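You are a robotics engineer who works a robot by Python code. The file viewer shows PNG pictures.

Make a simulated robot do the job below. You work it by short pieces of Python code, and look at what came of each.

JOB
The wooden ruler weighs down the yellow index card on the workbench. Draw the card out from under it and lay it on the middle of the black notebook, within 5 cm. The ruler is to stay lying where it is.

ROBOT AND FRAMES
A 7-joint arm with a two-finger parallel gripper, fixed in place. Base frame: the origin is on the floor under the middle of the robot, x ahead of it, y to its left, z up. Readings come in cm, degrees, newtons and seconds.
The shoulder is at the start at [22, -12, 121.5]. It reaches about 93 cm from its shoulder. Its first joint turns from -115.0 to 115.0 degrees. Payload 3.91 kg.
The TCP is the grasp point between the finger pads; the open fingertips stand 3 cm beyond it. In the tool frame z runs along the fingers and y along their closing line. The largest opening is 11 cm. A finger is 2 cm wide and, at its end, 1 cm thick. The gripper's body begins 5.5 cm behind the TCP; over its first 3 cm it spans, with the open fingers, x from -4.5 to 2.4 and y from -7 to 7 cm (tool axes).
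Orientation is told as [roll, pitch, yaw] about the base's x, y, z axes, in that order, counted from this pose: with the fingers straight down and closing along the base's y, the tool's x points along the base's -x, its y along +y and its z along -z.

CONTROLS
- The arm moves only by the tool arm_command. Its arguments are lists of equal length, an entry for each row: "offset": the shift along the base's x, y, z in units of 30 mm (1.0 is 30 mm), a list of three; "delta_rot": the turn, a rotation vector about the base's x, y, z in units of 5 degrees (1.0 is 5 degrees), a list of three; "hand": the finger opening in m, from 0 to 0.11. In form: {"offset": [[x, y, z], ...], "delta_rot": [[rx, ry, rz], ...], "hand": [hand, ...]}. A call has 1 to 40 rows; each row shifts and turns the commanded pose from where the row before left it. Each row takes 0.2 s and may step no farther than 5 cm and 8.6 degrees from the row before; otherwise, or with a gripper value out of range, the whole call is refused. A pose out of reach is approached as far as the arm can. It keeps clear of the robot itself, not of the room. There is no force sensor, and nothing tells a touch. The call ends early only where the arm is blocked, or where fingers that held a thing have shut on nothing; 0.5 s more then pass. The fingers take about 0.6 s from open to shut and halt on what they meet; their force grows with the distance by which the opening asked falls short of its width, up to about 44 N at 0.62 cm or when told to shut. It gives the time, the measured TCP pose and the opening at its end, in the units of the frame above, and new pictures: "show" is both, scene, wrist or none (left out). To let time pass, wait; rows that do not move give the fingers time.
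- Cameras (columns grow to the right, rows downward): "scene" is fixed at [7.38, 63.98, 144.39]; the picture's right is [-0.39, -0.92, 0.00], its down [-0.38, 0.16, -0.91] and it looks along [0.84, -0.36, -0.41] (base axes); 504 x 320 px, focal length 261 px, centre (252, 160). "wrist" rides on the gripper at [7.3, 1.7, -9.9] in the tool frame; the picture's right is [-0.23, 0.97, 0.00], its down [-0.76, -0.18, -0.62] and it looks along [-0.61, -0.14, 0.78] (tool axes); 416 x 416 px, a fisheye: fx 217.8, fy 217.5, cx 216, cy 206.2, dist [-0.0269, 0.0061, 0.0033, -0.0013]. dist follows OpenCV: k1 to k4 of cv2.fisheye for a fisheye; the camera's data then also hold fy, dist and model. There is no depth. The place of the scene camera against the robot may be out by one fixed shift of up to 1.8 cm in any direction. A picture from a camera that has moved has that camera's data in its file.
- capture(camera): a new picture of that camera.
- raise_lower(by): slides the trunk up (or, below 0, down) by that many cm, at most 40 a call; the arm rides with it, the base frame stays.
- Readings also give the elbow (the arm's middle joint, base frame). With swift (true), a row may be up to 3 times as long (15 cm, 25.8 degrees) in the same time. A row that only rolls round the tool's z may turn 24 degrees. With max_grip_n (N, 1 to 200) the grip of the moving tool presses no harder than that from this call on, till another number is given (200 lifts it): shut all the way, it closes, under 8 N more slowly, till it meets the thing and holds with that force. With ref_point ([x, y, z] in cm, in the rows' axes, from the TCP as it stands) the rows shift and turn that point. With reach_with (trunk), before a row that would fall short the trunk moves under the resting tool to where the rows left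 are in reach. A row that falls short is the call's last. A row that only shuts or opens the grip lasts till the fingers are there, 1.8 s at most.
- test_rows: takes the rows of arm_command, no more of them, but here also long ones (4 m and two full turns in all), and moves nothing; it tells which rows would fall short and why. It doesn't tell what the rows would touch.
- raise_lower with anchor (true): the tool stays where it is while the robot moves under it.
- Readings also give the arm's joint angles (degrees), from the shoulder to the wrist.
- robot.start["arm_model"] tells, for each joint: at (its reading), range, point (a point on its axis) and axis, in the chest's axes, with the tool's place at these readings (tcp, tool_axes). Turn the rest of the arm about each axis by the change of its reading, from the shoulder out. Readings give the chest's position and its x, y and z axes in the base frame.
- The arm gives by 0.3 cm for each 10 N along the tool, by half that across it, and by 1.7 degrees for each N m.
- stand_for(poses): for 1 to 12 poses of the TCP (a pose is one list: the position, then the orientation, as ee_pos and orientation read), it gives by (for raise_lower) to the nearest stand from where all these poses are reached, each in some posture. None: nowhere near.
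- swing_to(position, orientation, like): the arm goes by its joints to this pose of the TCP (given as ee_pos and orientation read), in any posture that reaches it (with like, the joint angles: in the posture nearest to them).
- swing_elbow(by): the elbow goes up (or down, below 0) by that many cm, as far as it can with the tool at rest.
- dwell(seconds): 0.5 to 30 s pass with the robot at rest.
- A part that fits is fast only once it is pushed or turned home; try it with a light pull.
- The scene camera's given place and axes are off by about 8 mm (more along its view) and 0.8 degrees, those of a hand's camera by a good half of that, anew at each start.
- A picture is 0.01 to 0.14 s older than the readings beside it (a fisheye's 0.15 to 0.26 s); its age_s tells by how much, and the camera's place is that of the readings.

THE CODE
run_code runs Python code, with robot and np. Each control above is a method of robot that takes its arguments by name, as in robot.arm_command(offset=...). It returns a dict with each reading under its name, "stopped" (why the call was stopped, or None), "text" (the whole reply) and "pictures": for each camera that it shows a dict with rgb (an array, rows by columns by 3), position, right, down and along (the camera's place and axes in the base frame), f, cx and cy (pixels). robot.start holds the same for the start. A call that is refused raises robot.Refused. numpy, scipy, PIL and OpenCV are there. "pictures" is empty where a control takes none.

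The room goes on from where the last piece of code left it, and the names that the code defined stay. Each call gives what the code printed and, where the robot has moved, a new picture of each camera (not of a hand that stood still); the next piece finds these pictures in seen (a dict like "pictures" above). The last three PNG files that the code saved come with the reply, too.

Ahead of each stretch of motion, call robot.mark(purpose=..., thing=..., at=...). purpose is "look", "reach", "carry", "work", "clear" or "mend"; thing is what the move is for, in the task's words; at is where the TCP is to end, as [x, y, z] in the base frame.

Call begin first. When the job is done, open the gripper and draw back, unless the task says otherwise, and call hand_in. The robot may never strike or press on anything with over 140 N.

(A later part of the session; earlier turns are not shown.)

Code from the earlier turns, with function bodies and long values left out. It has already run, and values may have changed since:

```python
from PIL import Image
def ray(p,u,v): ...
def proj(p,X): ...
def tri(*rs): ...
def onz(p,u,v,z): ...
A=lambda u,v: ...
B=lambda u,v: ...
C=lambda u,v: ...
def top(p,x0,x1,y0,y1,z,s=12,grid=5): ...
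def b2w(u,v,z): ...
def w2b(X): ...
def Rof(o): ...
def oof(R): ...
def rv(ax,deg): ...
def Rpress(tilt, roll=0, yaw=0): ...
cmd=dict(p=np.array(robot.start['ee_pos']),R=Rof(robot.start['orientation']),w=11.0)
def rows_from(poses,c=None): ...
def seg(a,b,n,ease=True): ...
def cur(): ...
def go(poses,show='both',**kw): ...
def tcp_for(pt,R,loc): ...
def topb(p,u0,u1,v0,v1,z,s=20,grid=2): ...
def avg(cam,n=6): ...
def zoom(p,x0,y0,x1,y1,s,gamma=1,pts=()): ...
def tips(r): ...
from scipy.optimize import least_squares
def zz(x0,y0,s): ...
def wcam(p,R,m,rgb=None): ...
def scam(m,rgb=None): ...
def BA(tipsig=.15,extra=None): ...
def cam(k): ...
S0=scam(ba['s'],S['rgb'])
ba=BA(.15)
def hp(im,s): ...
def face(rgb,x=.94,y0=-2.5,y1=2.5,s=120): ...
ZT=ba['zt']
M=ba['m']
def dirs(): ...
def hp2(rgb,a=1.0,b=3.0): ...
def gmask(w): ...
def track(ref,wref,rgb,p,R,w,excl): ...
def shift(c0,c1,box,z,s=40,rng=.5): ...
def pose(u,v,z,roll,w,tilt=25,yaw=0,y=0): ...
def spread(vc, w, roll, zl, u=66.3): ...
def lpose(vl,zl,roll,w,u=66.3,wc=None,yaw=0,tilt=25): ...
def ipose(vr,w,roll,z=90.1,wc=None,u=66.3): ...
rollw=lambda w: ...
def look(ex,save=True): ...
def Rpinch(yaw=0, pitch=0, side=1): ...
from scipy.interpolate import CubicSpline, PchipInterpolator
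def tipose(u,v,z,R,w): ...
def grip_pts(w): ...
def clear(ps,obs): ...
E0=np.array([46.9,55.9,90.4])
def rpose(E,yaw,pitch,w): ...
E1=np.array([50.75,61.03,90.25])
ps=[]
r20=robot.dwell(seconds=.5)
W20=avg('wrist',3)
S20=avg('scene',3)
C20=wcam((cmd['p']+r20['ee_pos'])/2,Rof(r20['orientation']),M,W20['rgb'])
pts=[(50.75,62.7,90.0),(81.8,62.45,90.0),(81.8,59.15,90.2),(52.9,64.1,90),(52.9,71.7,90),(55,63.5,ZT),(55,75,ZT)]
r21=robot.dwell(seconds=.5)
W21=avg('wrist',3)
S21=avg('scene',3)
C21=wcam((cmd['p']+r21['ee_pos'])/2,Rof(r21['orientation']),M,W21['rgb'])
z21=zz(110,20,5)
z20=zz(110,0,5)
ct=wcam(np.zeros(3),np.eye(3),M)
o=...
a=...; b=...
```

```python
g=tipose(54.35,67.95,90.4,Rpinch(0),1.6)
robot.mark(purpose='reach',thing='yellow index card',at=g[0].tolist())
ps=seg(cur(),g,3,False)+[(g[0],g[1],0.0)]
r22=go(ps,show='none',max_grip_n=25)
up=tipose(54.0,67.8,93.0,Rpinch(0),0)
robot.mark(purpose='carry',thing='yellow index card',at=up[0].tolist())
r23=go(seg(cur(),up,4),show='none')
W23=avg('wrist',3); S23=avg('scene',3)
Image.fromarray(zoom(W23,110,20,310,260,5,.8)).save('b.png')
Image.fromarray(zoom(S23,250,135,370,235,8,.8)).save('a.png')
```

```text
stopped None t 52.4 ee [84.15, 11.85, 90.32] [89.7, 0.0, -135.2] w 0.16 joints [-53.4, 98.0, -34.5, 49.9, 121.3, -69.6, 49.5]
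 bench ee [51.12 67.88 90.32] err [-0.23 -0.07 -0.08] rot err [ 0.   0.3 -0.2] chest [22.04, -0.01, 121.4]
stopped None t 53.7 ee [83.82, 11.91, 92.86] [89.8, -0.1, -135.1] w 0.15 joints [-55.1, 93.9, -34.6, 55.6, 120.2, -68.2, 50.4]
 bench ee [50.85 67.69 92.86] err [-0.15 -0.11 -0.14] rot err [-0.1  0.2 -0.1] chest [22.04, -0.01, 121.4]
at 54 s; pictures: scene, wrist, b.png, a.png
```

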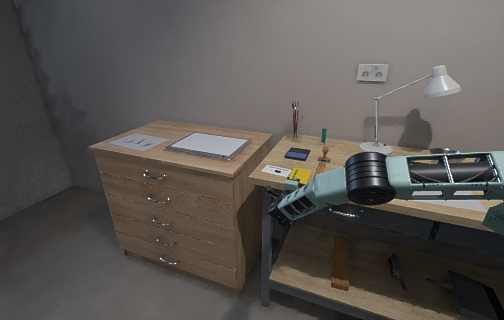

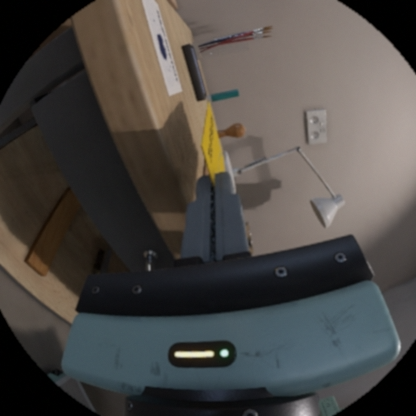

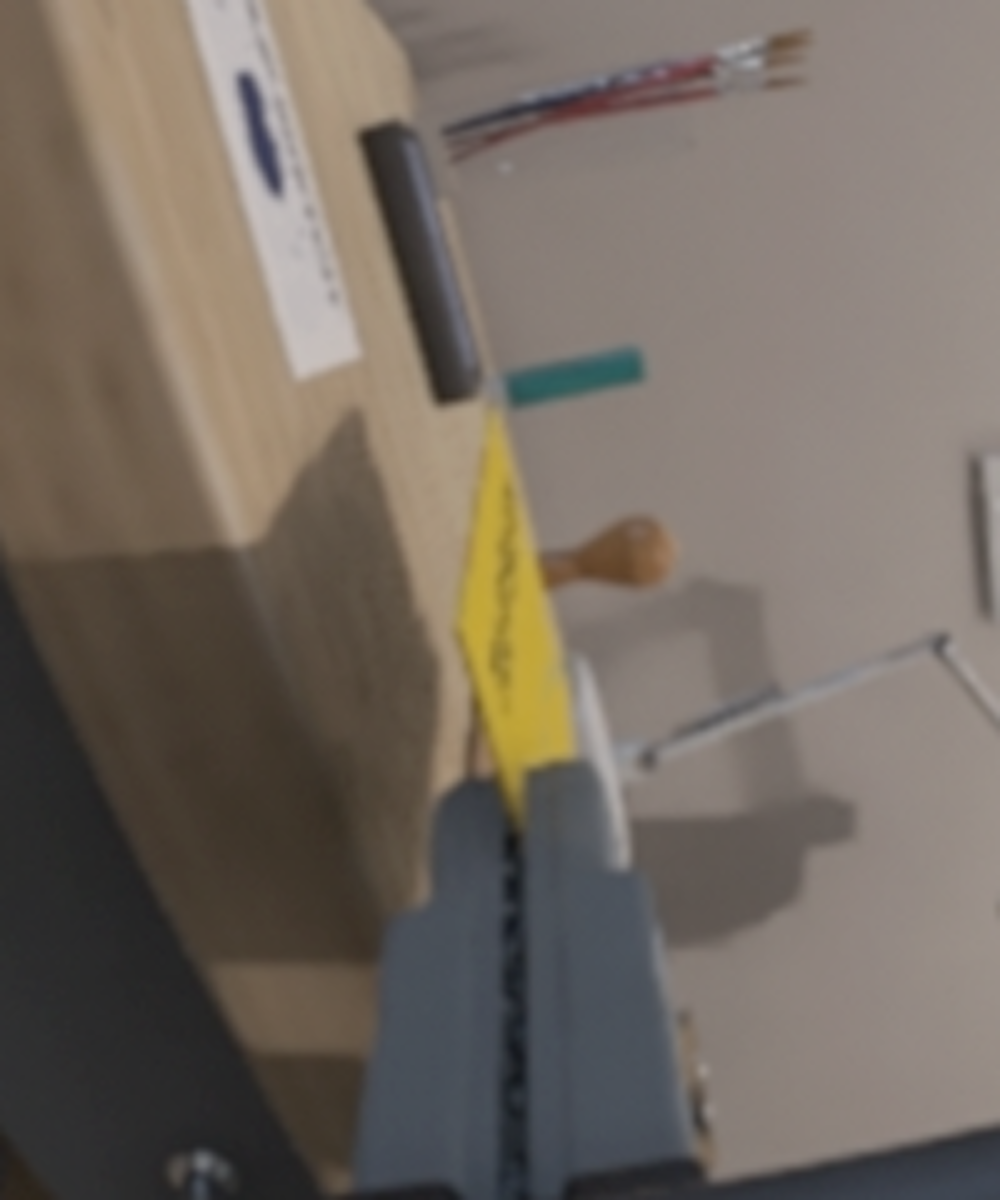

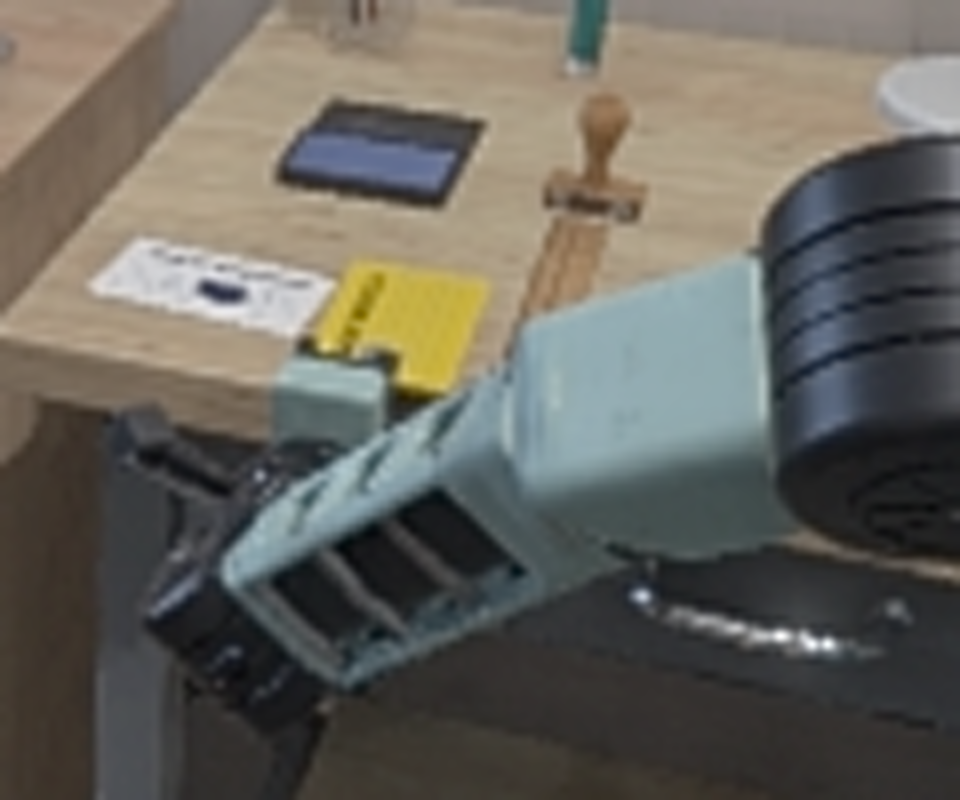

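```python
TH=38; LC=10.95
uf=95.9; ut=uf-LC*np.cos(np.radians(TH)); zt_=91.25+LC*np.sin(np.radians(TH))
kt=[0,2,5,10,16,20,22]
kp=np.array([[54,67.8,93],[54,67.5,96],[55.5,63.5,102],[65,47.5,106],[80,24.5,104.3],[ut-.7,17.6,zt_+3.1],[ut,17,zt_+2.2]])
fp=PchipInterpolator(kt,kp); fs=PchipInterpolator(kt,[0,0,5,19,34,37.7,TH])
path=[tipose(*fp(t),Rpinch(0,float(fs(t))),0) for t in range(1,23)]
rw=rows_from(path); print(np.linalg.norm(rw['offset'],axis=1)*3)
obs=np.array([[u,v,90.3] for u in np.arange(50.7,60,.5) for v in(59.3,61,62.7)]+[[84.4,60.8,97.5],[68,49,91.3]])
print(clear(path,obs))
t=robot.test_rows(**rows_from(path+[tipose(ut,17,zt_,Rpinch(0,TH),0),tipose(84,17,95,Rpinch(0,50),5),tipose(74,17,108,Rpinch(0,50),5)]))['text']; print(t)
if t=='every row is in reach':
    robot.mark(purpose='carry',thing='yellow index card',at=tipose(ut,17,zt_,Rpinch(0,TH),0)[0].tolist())
    r24=go(path,show='none'); r24=robot.dwell(seconds=.5)
    W24=avg('wrist',3); S24=avg('scene',3)
    C24=wcam((cmd['p']+r24['ee_pos'])/2,Rof(r24['orientation']),M,W24['rgb'])
    Image.fromarray(zoom(W24,60,0,340,280,4,.7)).save('b.png')
    Image.fromarray(np.hstack([topb(cam('S'),74,104,0,36,91.05,18),topb(C24,74,104,0,36,91.15,18)])).save('a.png')
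    Image.fromarray(np.hstack([topb(S0,44,90,44,90,90.2,15,2),topb(scam(ba['s'],S24['rgb']),44,90,44,90,90.2,15,2)])).save('c.png')
```

```text
[1.4  1.61 2.23 2.82 2.66 2.85 3.69 4.21 4.41 4.28 4.48 4.99 5.16 4.98
 4.47 3.61 3.14 3.01 2.47 1.51 0.82 0.48]
[(3.3, 5.5), (4.8, 5.4), (6.8, 5.2), (8.9, 5.9), (10.5, 6.9), (11.7, 7.8), (12.8, 8.8), (13.9, 10.2), (14.5, 11.6), (14.0, 12.1), (14.2, 12.5), (14.6, 12.8), (14.3, 13.1), (14.0, 13.2), (13.6, 13.3), (13.2, 13.1), (12.6, 12.8), (11.7, 12.1), (10.8, 11.3), (10.0, 10.7), (9.5, 10.2), (9.1, 9.8)]
every row is in reach
Traceback (most recent call last):
  File "code37", line 14, in <module>
    r24=go(path,show='none'); r24=robot.dwell(seconds=.5)
  File "code4", line 28, in go
    r=robot.arm_command(**rows_from(poses),show=show,**kw)
Refused: row 13 steps farther than a row can; nothing moved
at 54 s; pictures: scene, wrist
```

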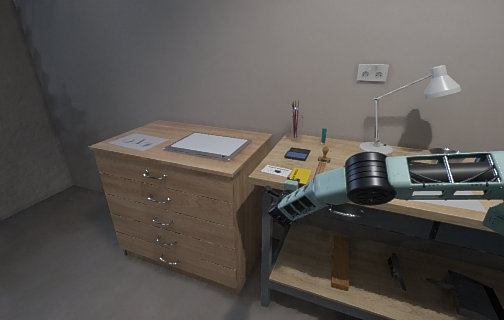

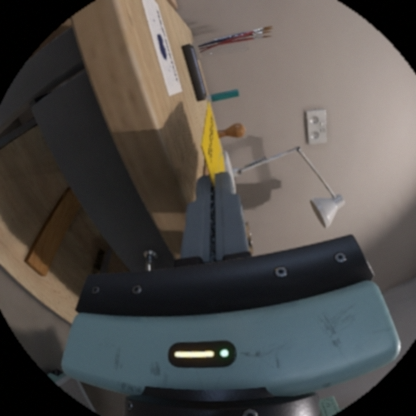

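```python
path=[tipose(*fp(t),Rpinch(0,float(fs(t))),0) for t in np.linspace(0,22,26)[1:]]
robot.mark(purpose='carry',thing='yellow index card',at=tipose(ut,17,zt_,Rpinch(0,TH),0)[0].tolist())
r24=go(path,show='none'); r24=robot.dwell(seconds=.5)
W24=avg('wrist',3); S24=avg('scene',3)
C24=wcam((cmd['p']+r24['ee_pos'])/2,Rof(r24['orientation']),M,W24['rgb'])
cc=np.array([cmd['p']+cmd['R']@[x,0,z] for x in(3.9,-3.7) for z in(1.25,13.95)])
Image.fromarray(zoom(W24,60,0,340,280,4,.7,proj(wcam(cmd['p'],cmd['R'],M),cc))).save('b.png')
Image.fromarray(np.hstack([topb(cam('S'),74,104,0,36,91.05,18),topb(C24,74,104,0,36,91.15,18)])).save('a.png')
Image.fromarray(np.hstack([topb(S0,44,90,44,90,90.2,15,2),topb(scam(ba['s'],S24['rgb']),44,90,44,90,90.2,15,2)])).save('c.png')
```

```text
stopped None t 59.1 ee [71.95, -48.15, 102.03] [51.9, -0.4, -135.3] w 0.15 joints [9.6, 50.7, -29.1, 113.2, -3.0, -29.2, 119.6]
 bench ee [ 84.92  16.83 102.03] err [ 0.02 -0.17 -0.01] rot err [-0.4  0.1 -0.3] chest [22.08, -0.13, 121.48]
at 60 s; pictures: scene, wrist, b.png, a.png, c.png
```

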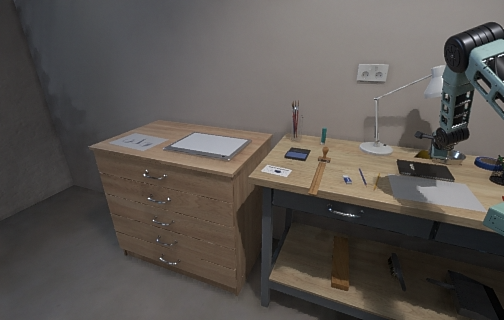

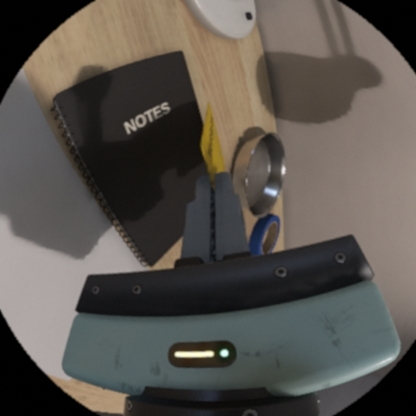

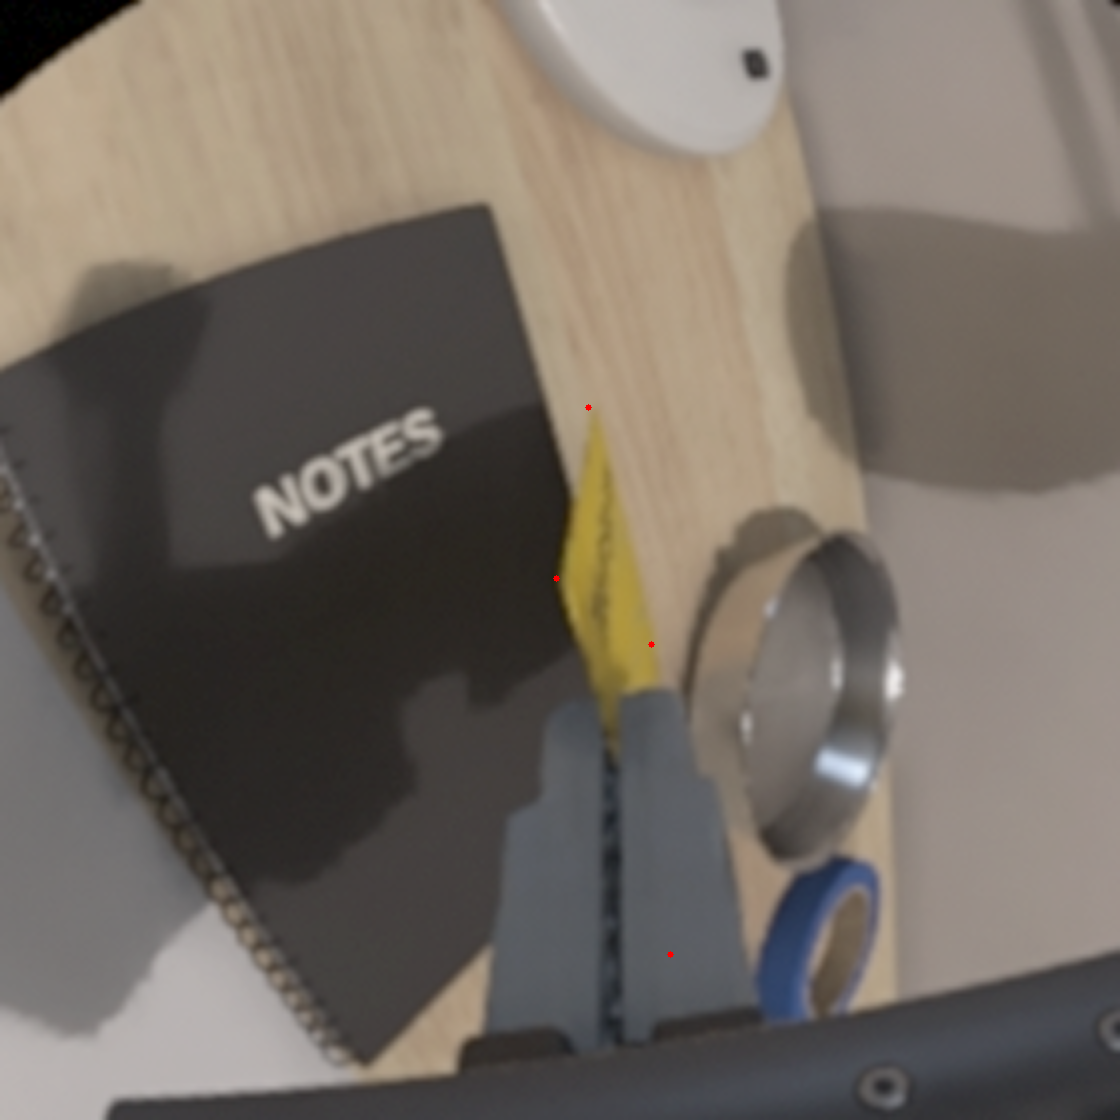

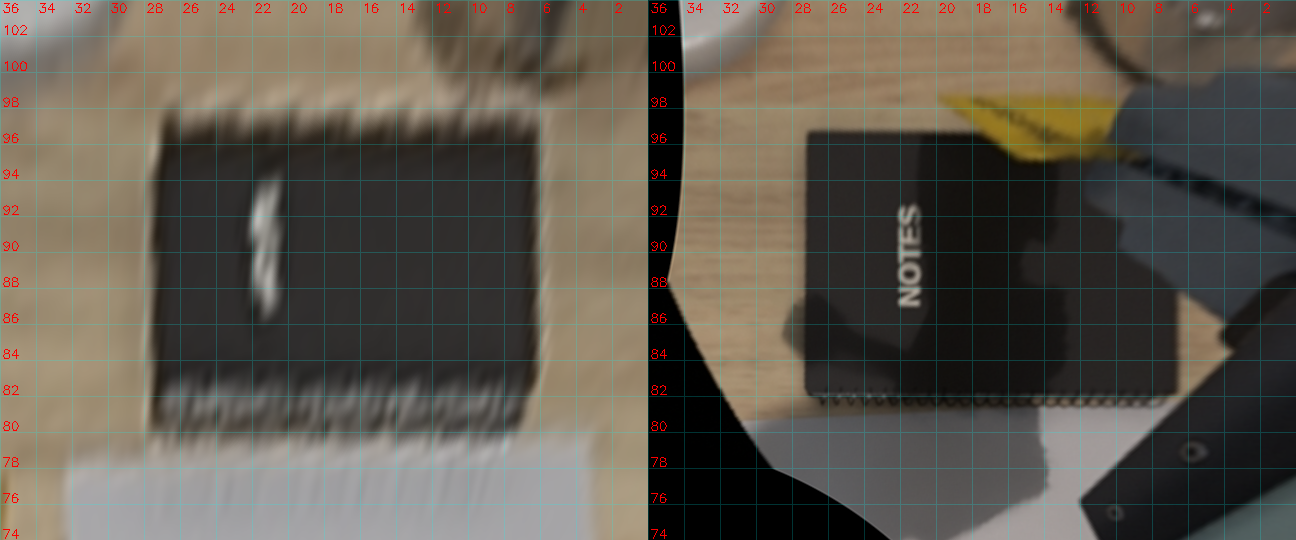

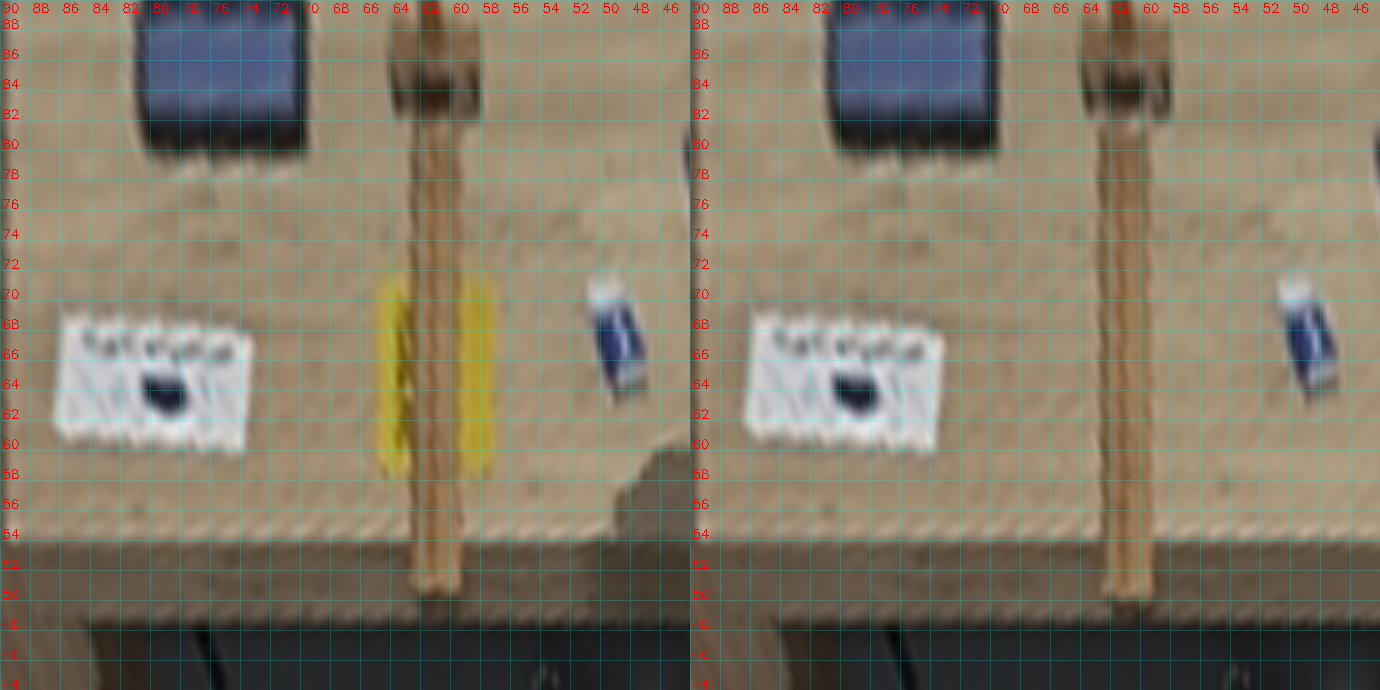

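```python
VN=16.95
g=tipose(ut-.15,VN,zt_-.1,Rpinch(0,TH),0)
robot.mark(purpose='carry',thing='yellow index card',at=g[0].tolist())
ps=seg(cur(),g,4)
def lowf(u,z,th,w):
    R=Rpinch(0,th); return (b2w(u,VN,z)-R@[0,-w/2,3],R,w)
def arc(r,a,th,w): return lowf(95.75-r*np.cos(np.radians(a)),91.1+r*np.sin(np.radians(a)),th,w)
ps+=[(g[0],g[1],0),(g[0],g[1],1.5)]
ps+=[arc(11.05,32,39,2.0),arc(11.15,28,41,2.5),arc(11.3,22.5,43.5,2.5),arc(11.45,17,46,2.5),arc(11.65,12.5,47.5,2.5),arc(11.95,9.5,48,2.5),arc(12.4,8.2,48,2.5),arc(12.95,7.8,48,2.5),arc(13.5,7.8,48,2.5),arc(14.0,8.2,48,2.5)]
print([round(float(w2b(p+R@[0,-w/2-1.2,3.3])[2]),2) for p,R,w in ps])
robot.mark(purpose='carry',thing='yellow index card',at=ps[-1][0].tolist())
r25=go(ps,show='none'); r25=robot.dwell(seconds=.5)
W25=avg('wrist',3); S25=avg('scene',3)
C25=wcam((cmd['p']+r25['ee_pos'])/2,Rof(r25['orientation']),M,W25['rgb'])
Image.fromarray(zoom(W25,60,0,340,280,4,.7)).save('b.png')
Image.fromarray(np.hstack([topb(scam(ba['s'],S25['rgb']),74,104,0,36,91.05,18),topb(C25,74,104,0,36,91.05,18)])).save('a.png')
```

```text
[98.7, 97.91, 97.12, 96.76, 96.76, 96.17, 95.83, 95.23, 94.35, 93.4, 92.59, 92.05, 91.84, 91.83, 91.91, 92.07]
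stopped None t 63.6 ee [68.9, -45.08, 96.0] [42.2, 0.0, -134.9] w 2.51 joints [12.5, 53.1, -24.2, 115.6, -6.9, -26.2, 121.5]
 bench ee [80.6  16.84 96.  ] err [-0.22 -0.11 -0.16] rot err [ 0.  -0.2  0.1] chest [22.19, -0.07, 121.37]
at 64 s; pictures: scene, wrist, b.png, a.png
```

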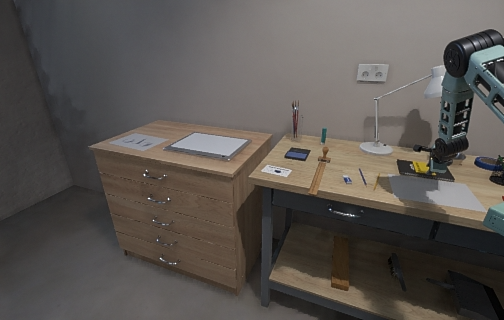

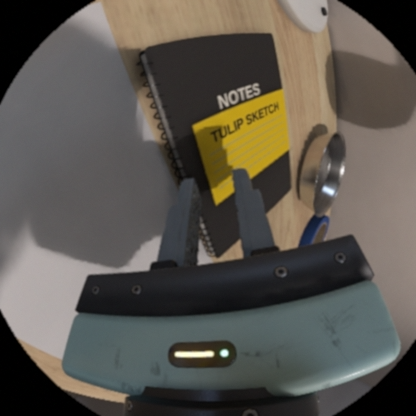

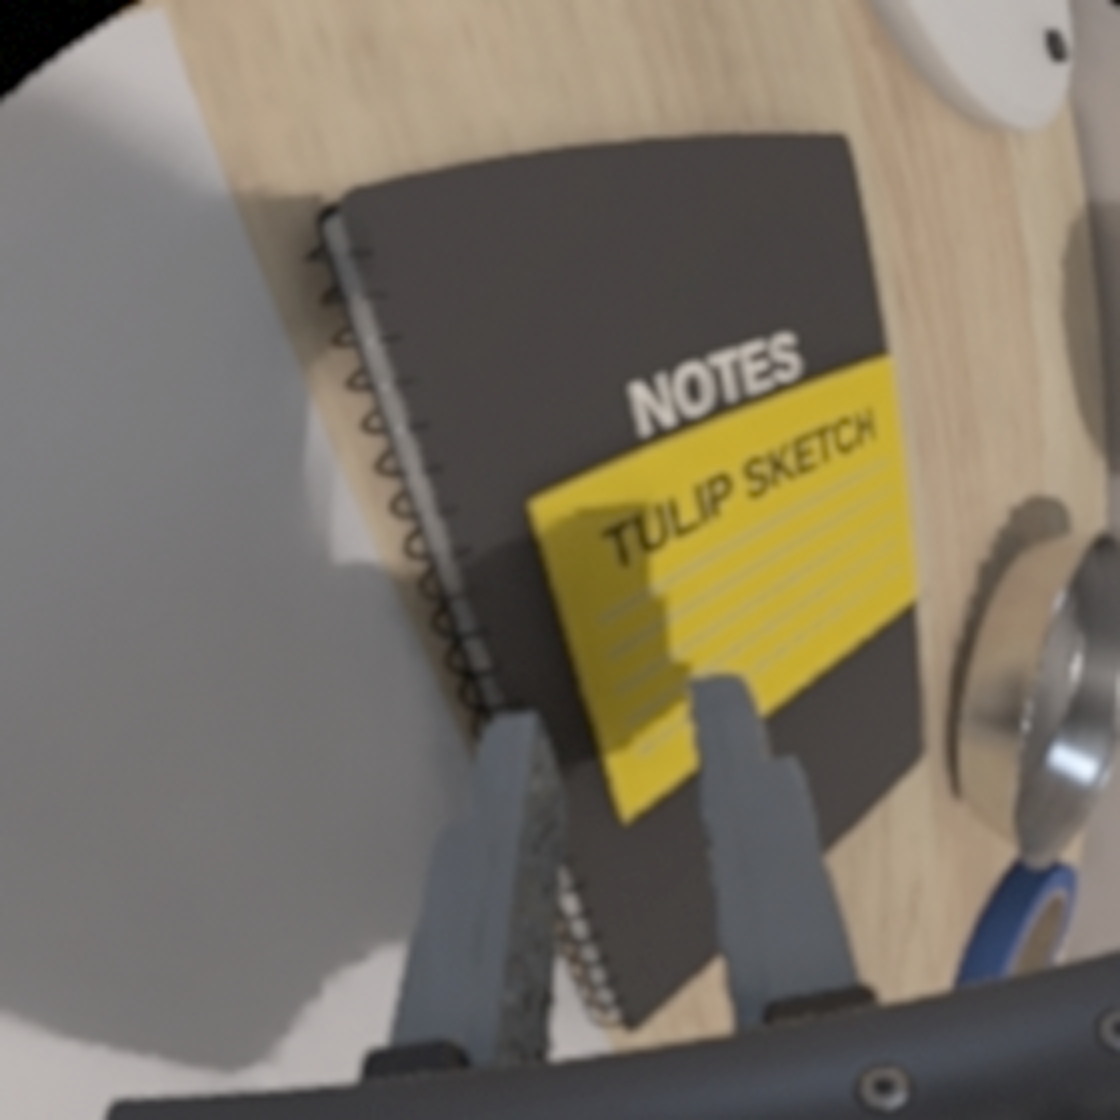

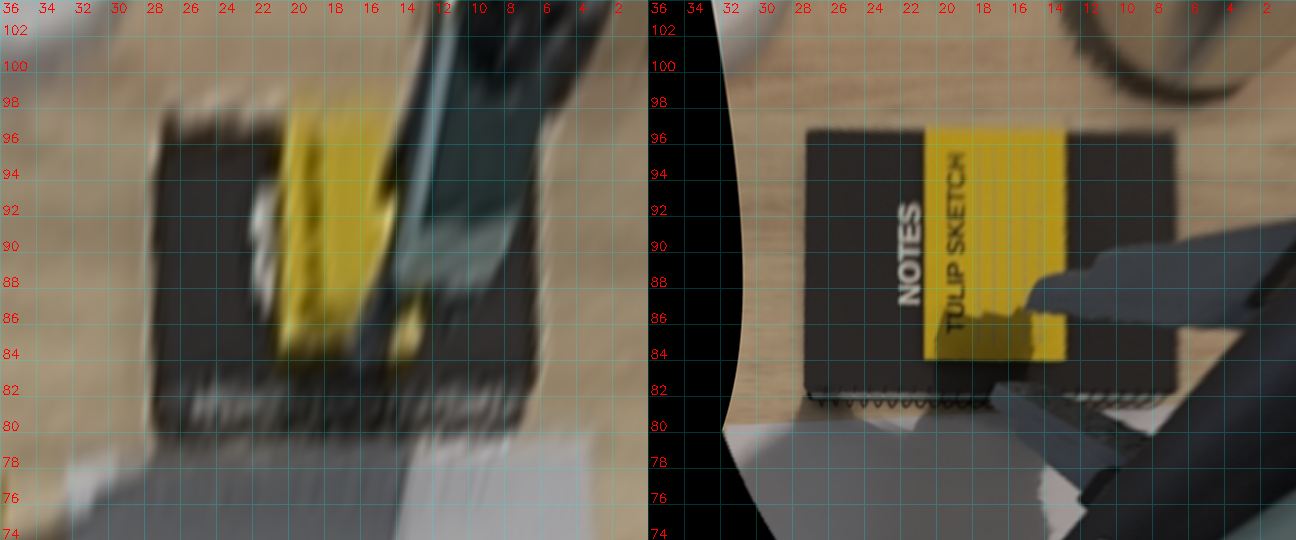

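```python
e=(cmd['p']+b2w(-9,0,16),cmd['R'].copy(),9.0)
ps=seg(cur(),e,8)
t=robot.test_rows(**rows_from(ps))['text']; print(t)
robot.mark(purpose='clear',thing='yellow index card',at=e[0].tolist())
r26=go(ps,show='none'); r26=robot.dwell(seconds=.5)
W26=avg('wrist',3); S26=avg('scene',4)
C26=wcam((cmd['p']+r26['ee_pos'])/2,Rof(r26['orientation']),M,W26['rgb'])
Se=scam(ba['s'],S26['rgb'])
Image.fromarray(np.vstack([topb(S0,46,112,-10,92,90.2,9,10),topb(Se,46,112,-10,92,90.2,9,10)])).save('a.png')
Image.fromarray(topb(C26,74,104,0,36,91.05,18)).save('b.png')
print('ruler near end',shift(S0,Se,(49.5,53,58.5,63.5),90.2,20,1),'stamp',shift(S0,Se,(83.5,89,57.5,64.5),90.2,20,1))
```

```text
every row is in reach
stopped None t 66.5 ee [62.66, -38.81, 112.1] [41.8, 0.0, -134.7] w 9.09 joints [-1.2, 23.8, -34.9, 133.2, -5.1, -13.7, 113.8]
 bench ee [ 71.75  16.86 112.1 ] err [-0.06 -0.09 -0.06] rot err [-0.   0.2  0.3] chest [22.15, -0.04, 121.29]
ruler near end [-0.526, -0.162, 0.753] stamp [0.157, -0.067, 0.989]
at 67 s; pictures: scene, wrist, a.png, b.png
```

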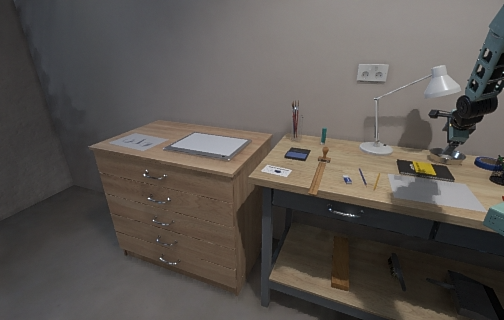

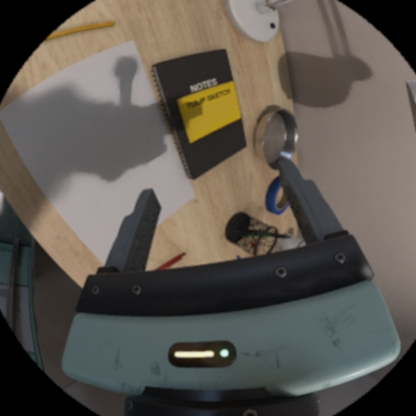

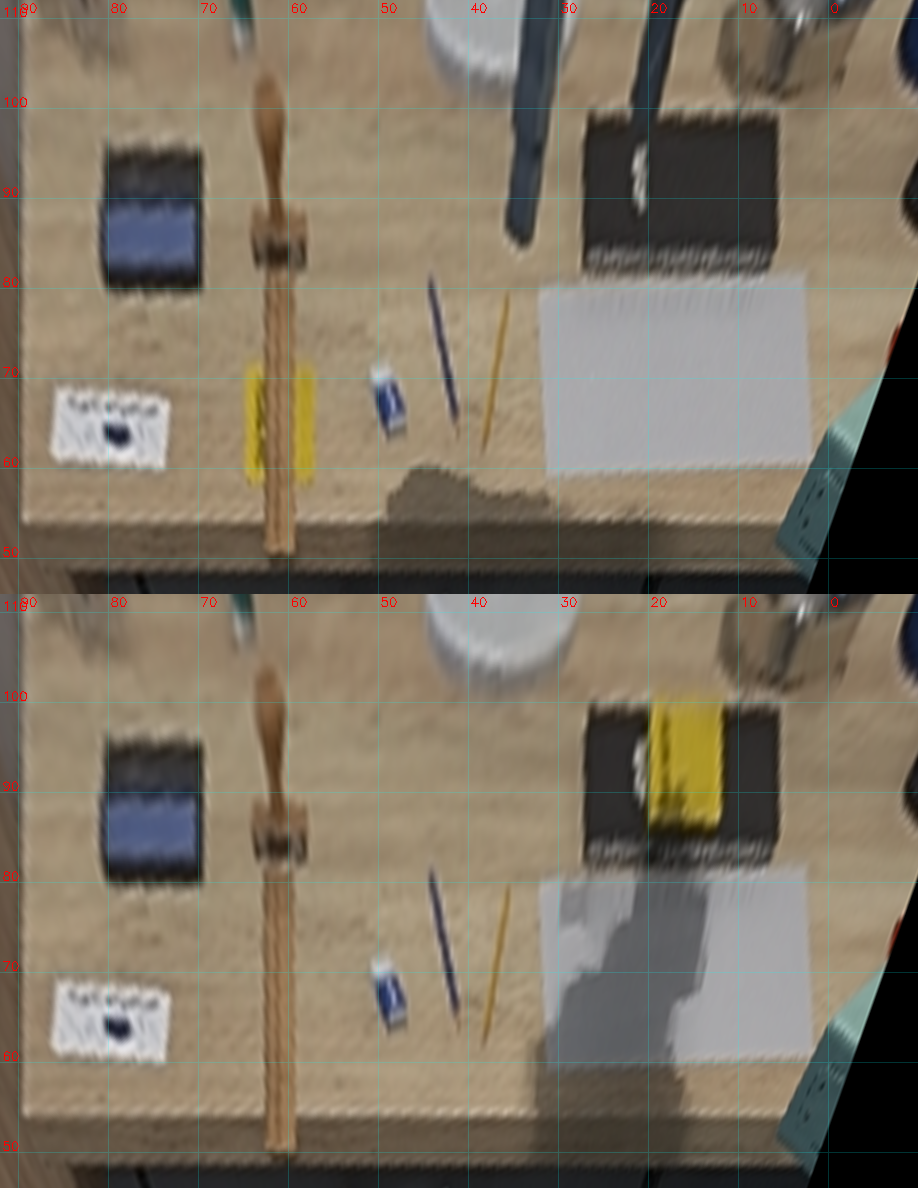

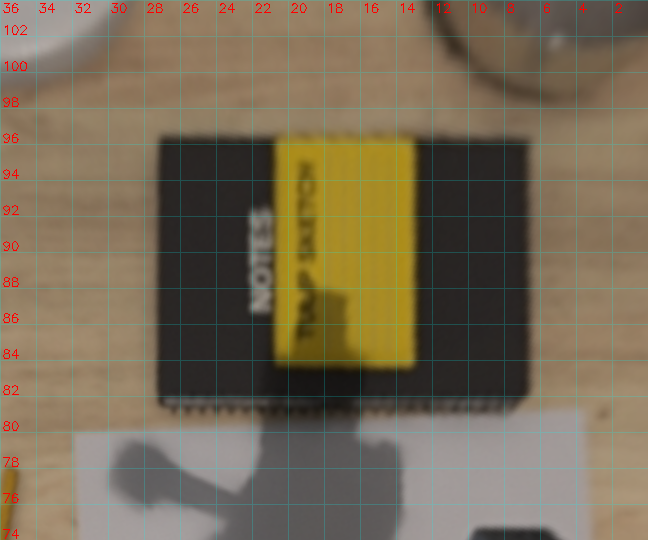

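Request:
hand_in()

```text
Handed in.
```

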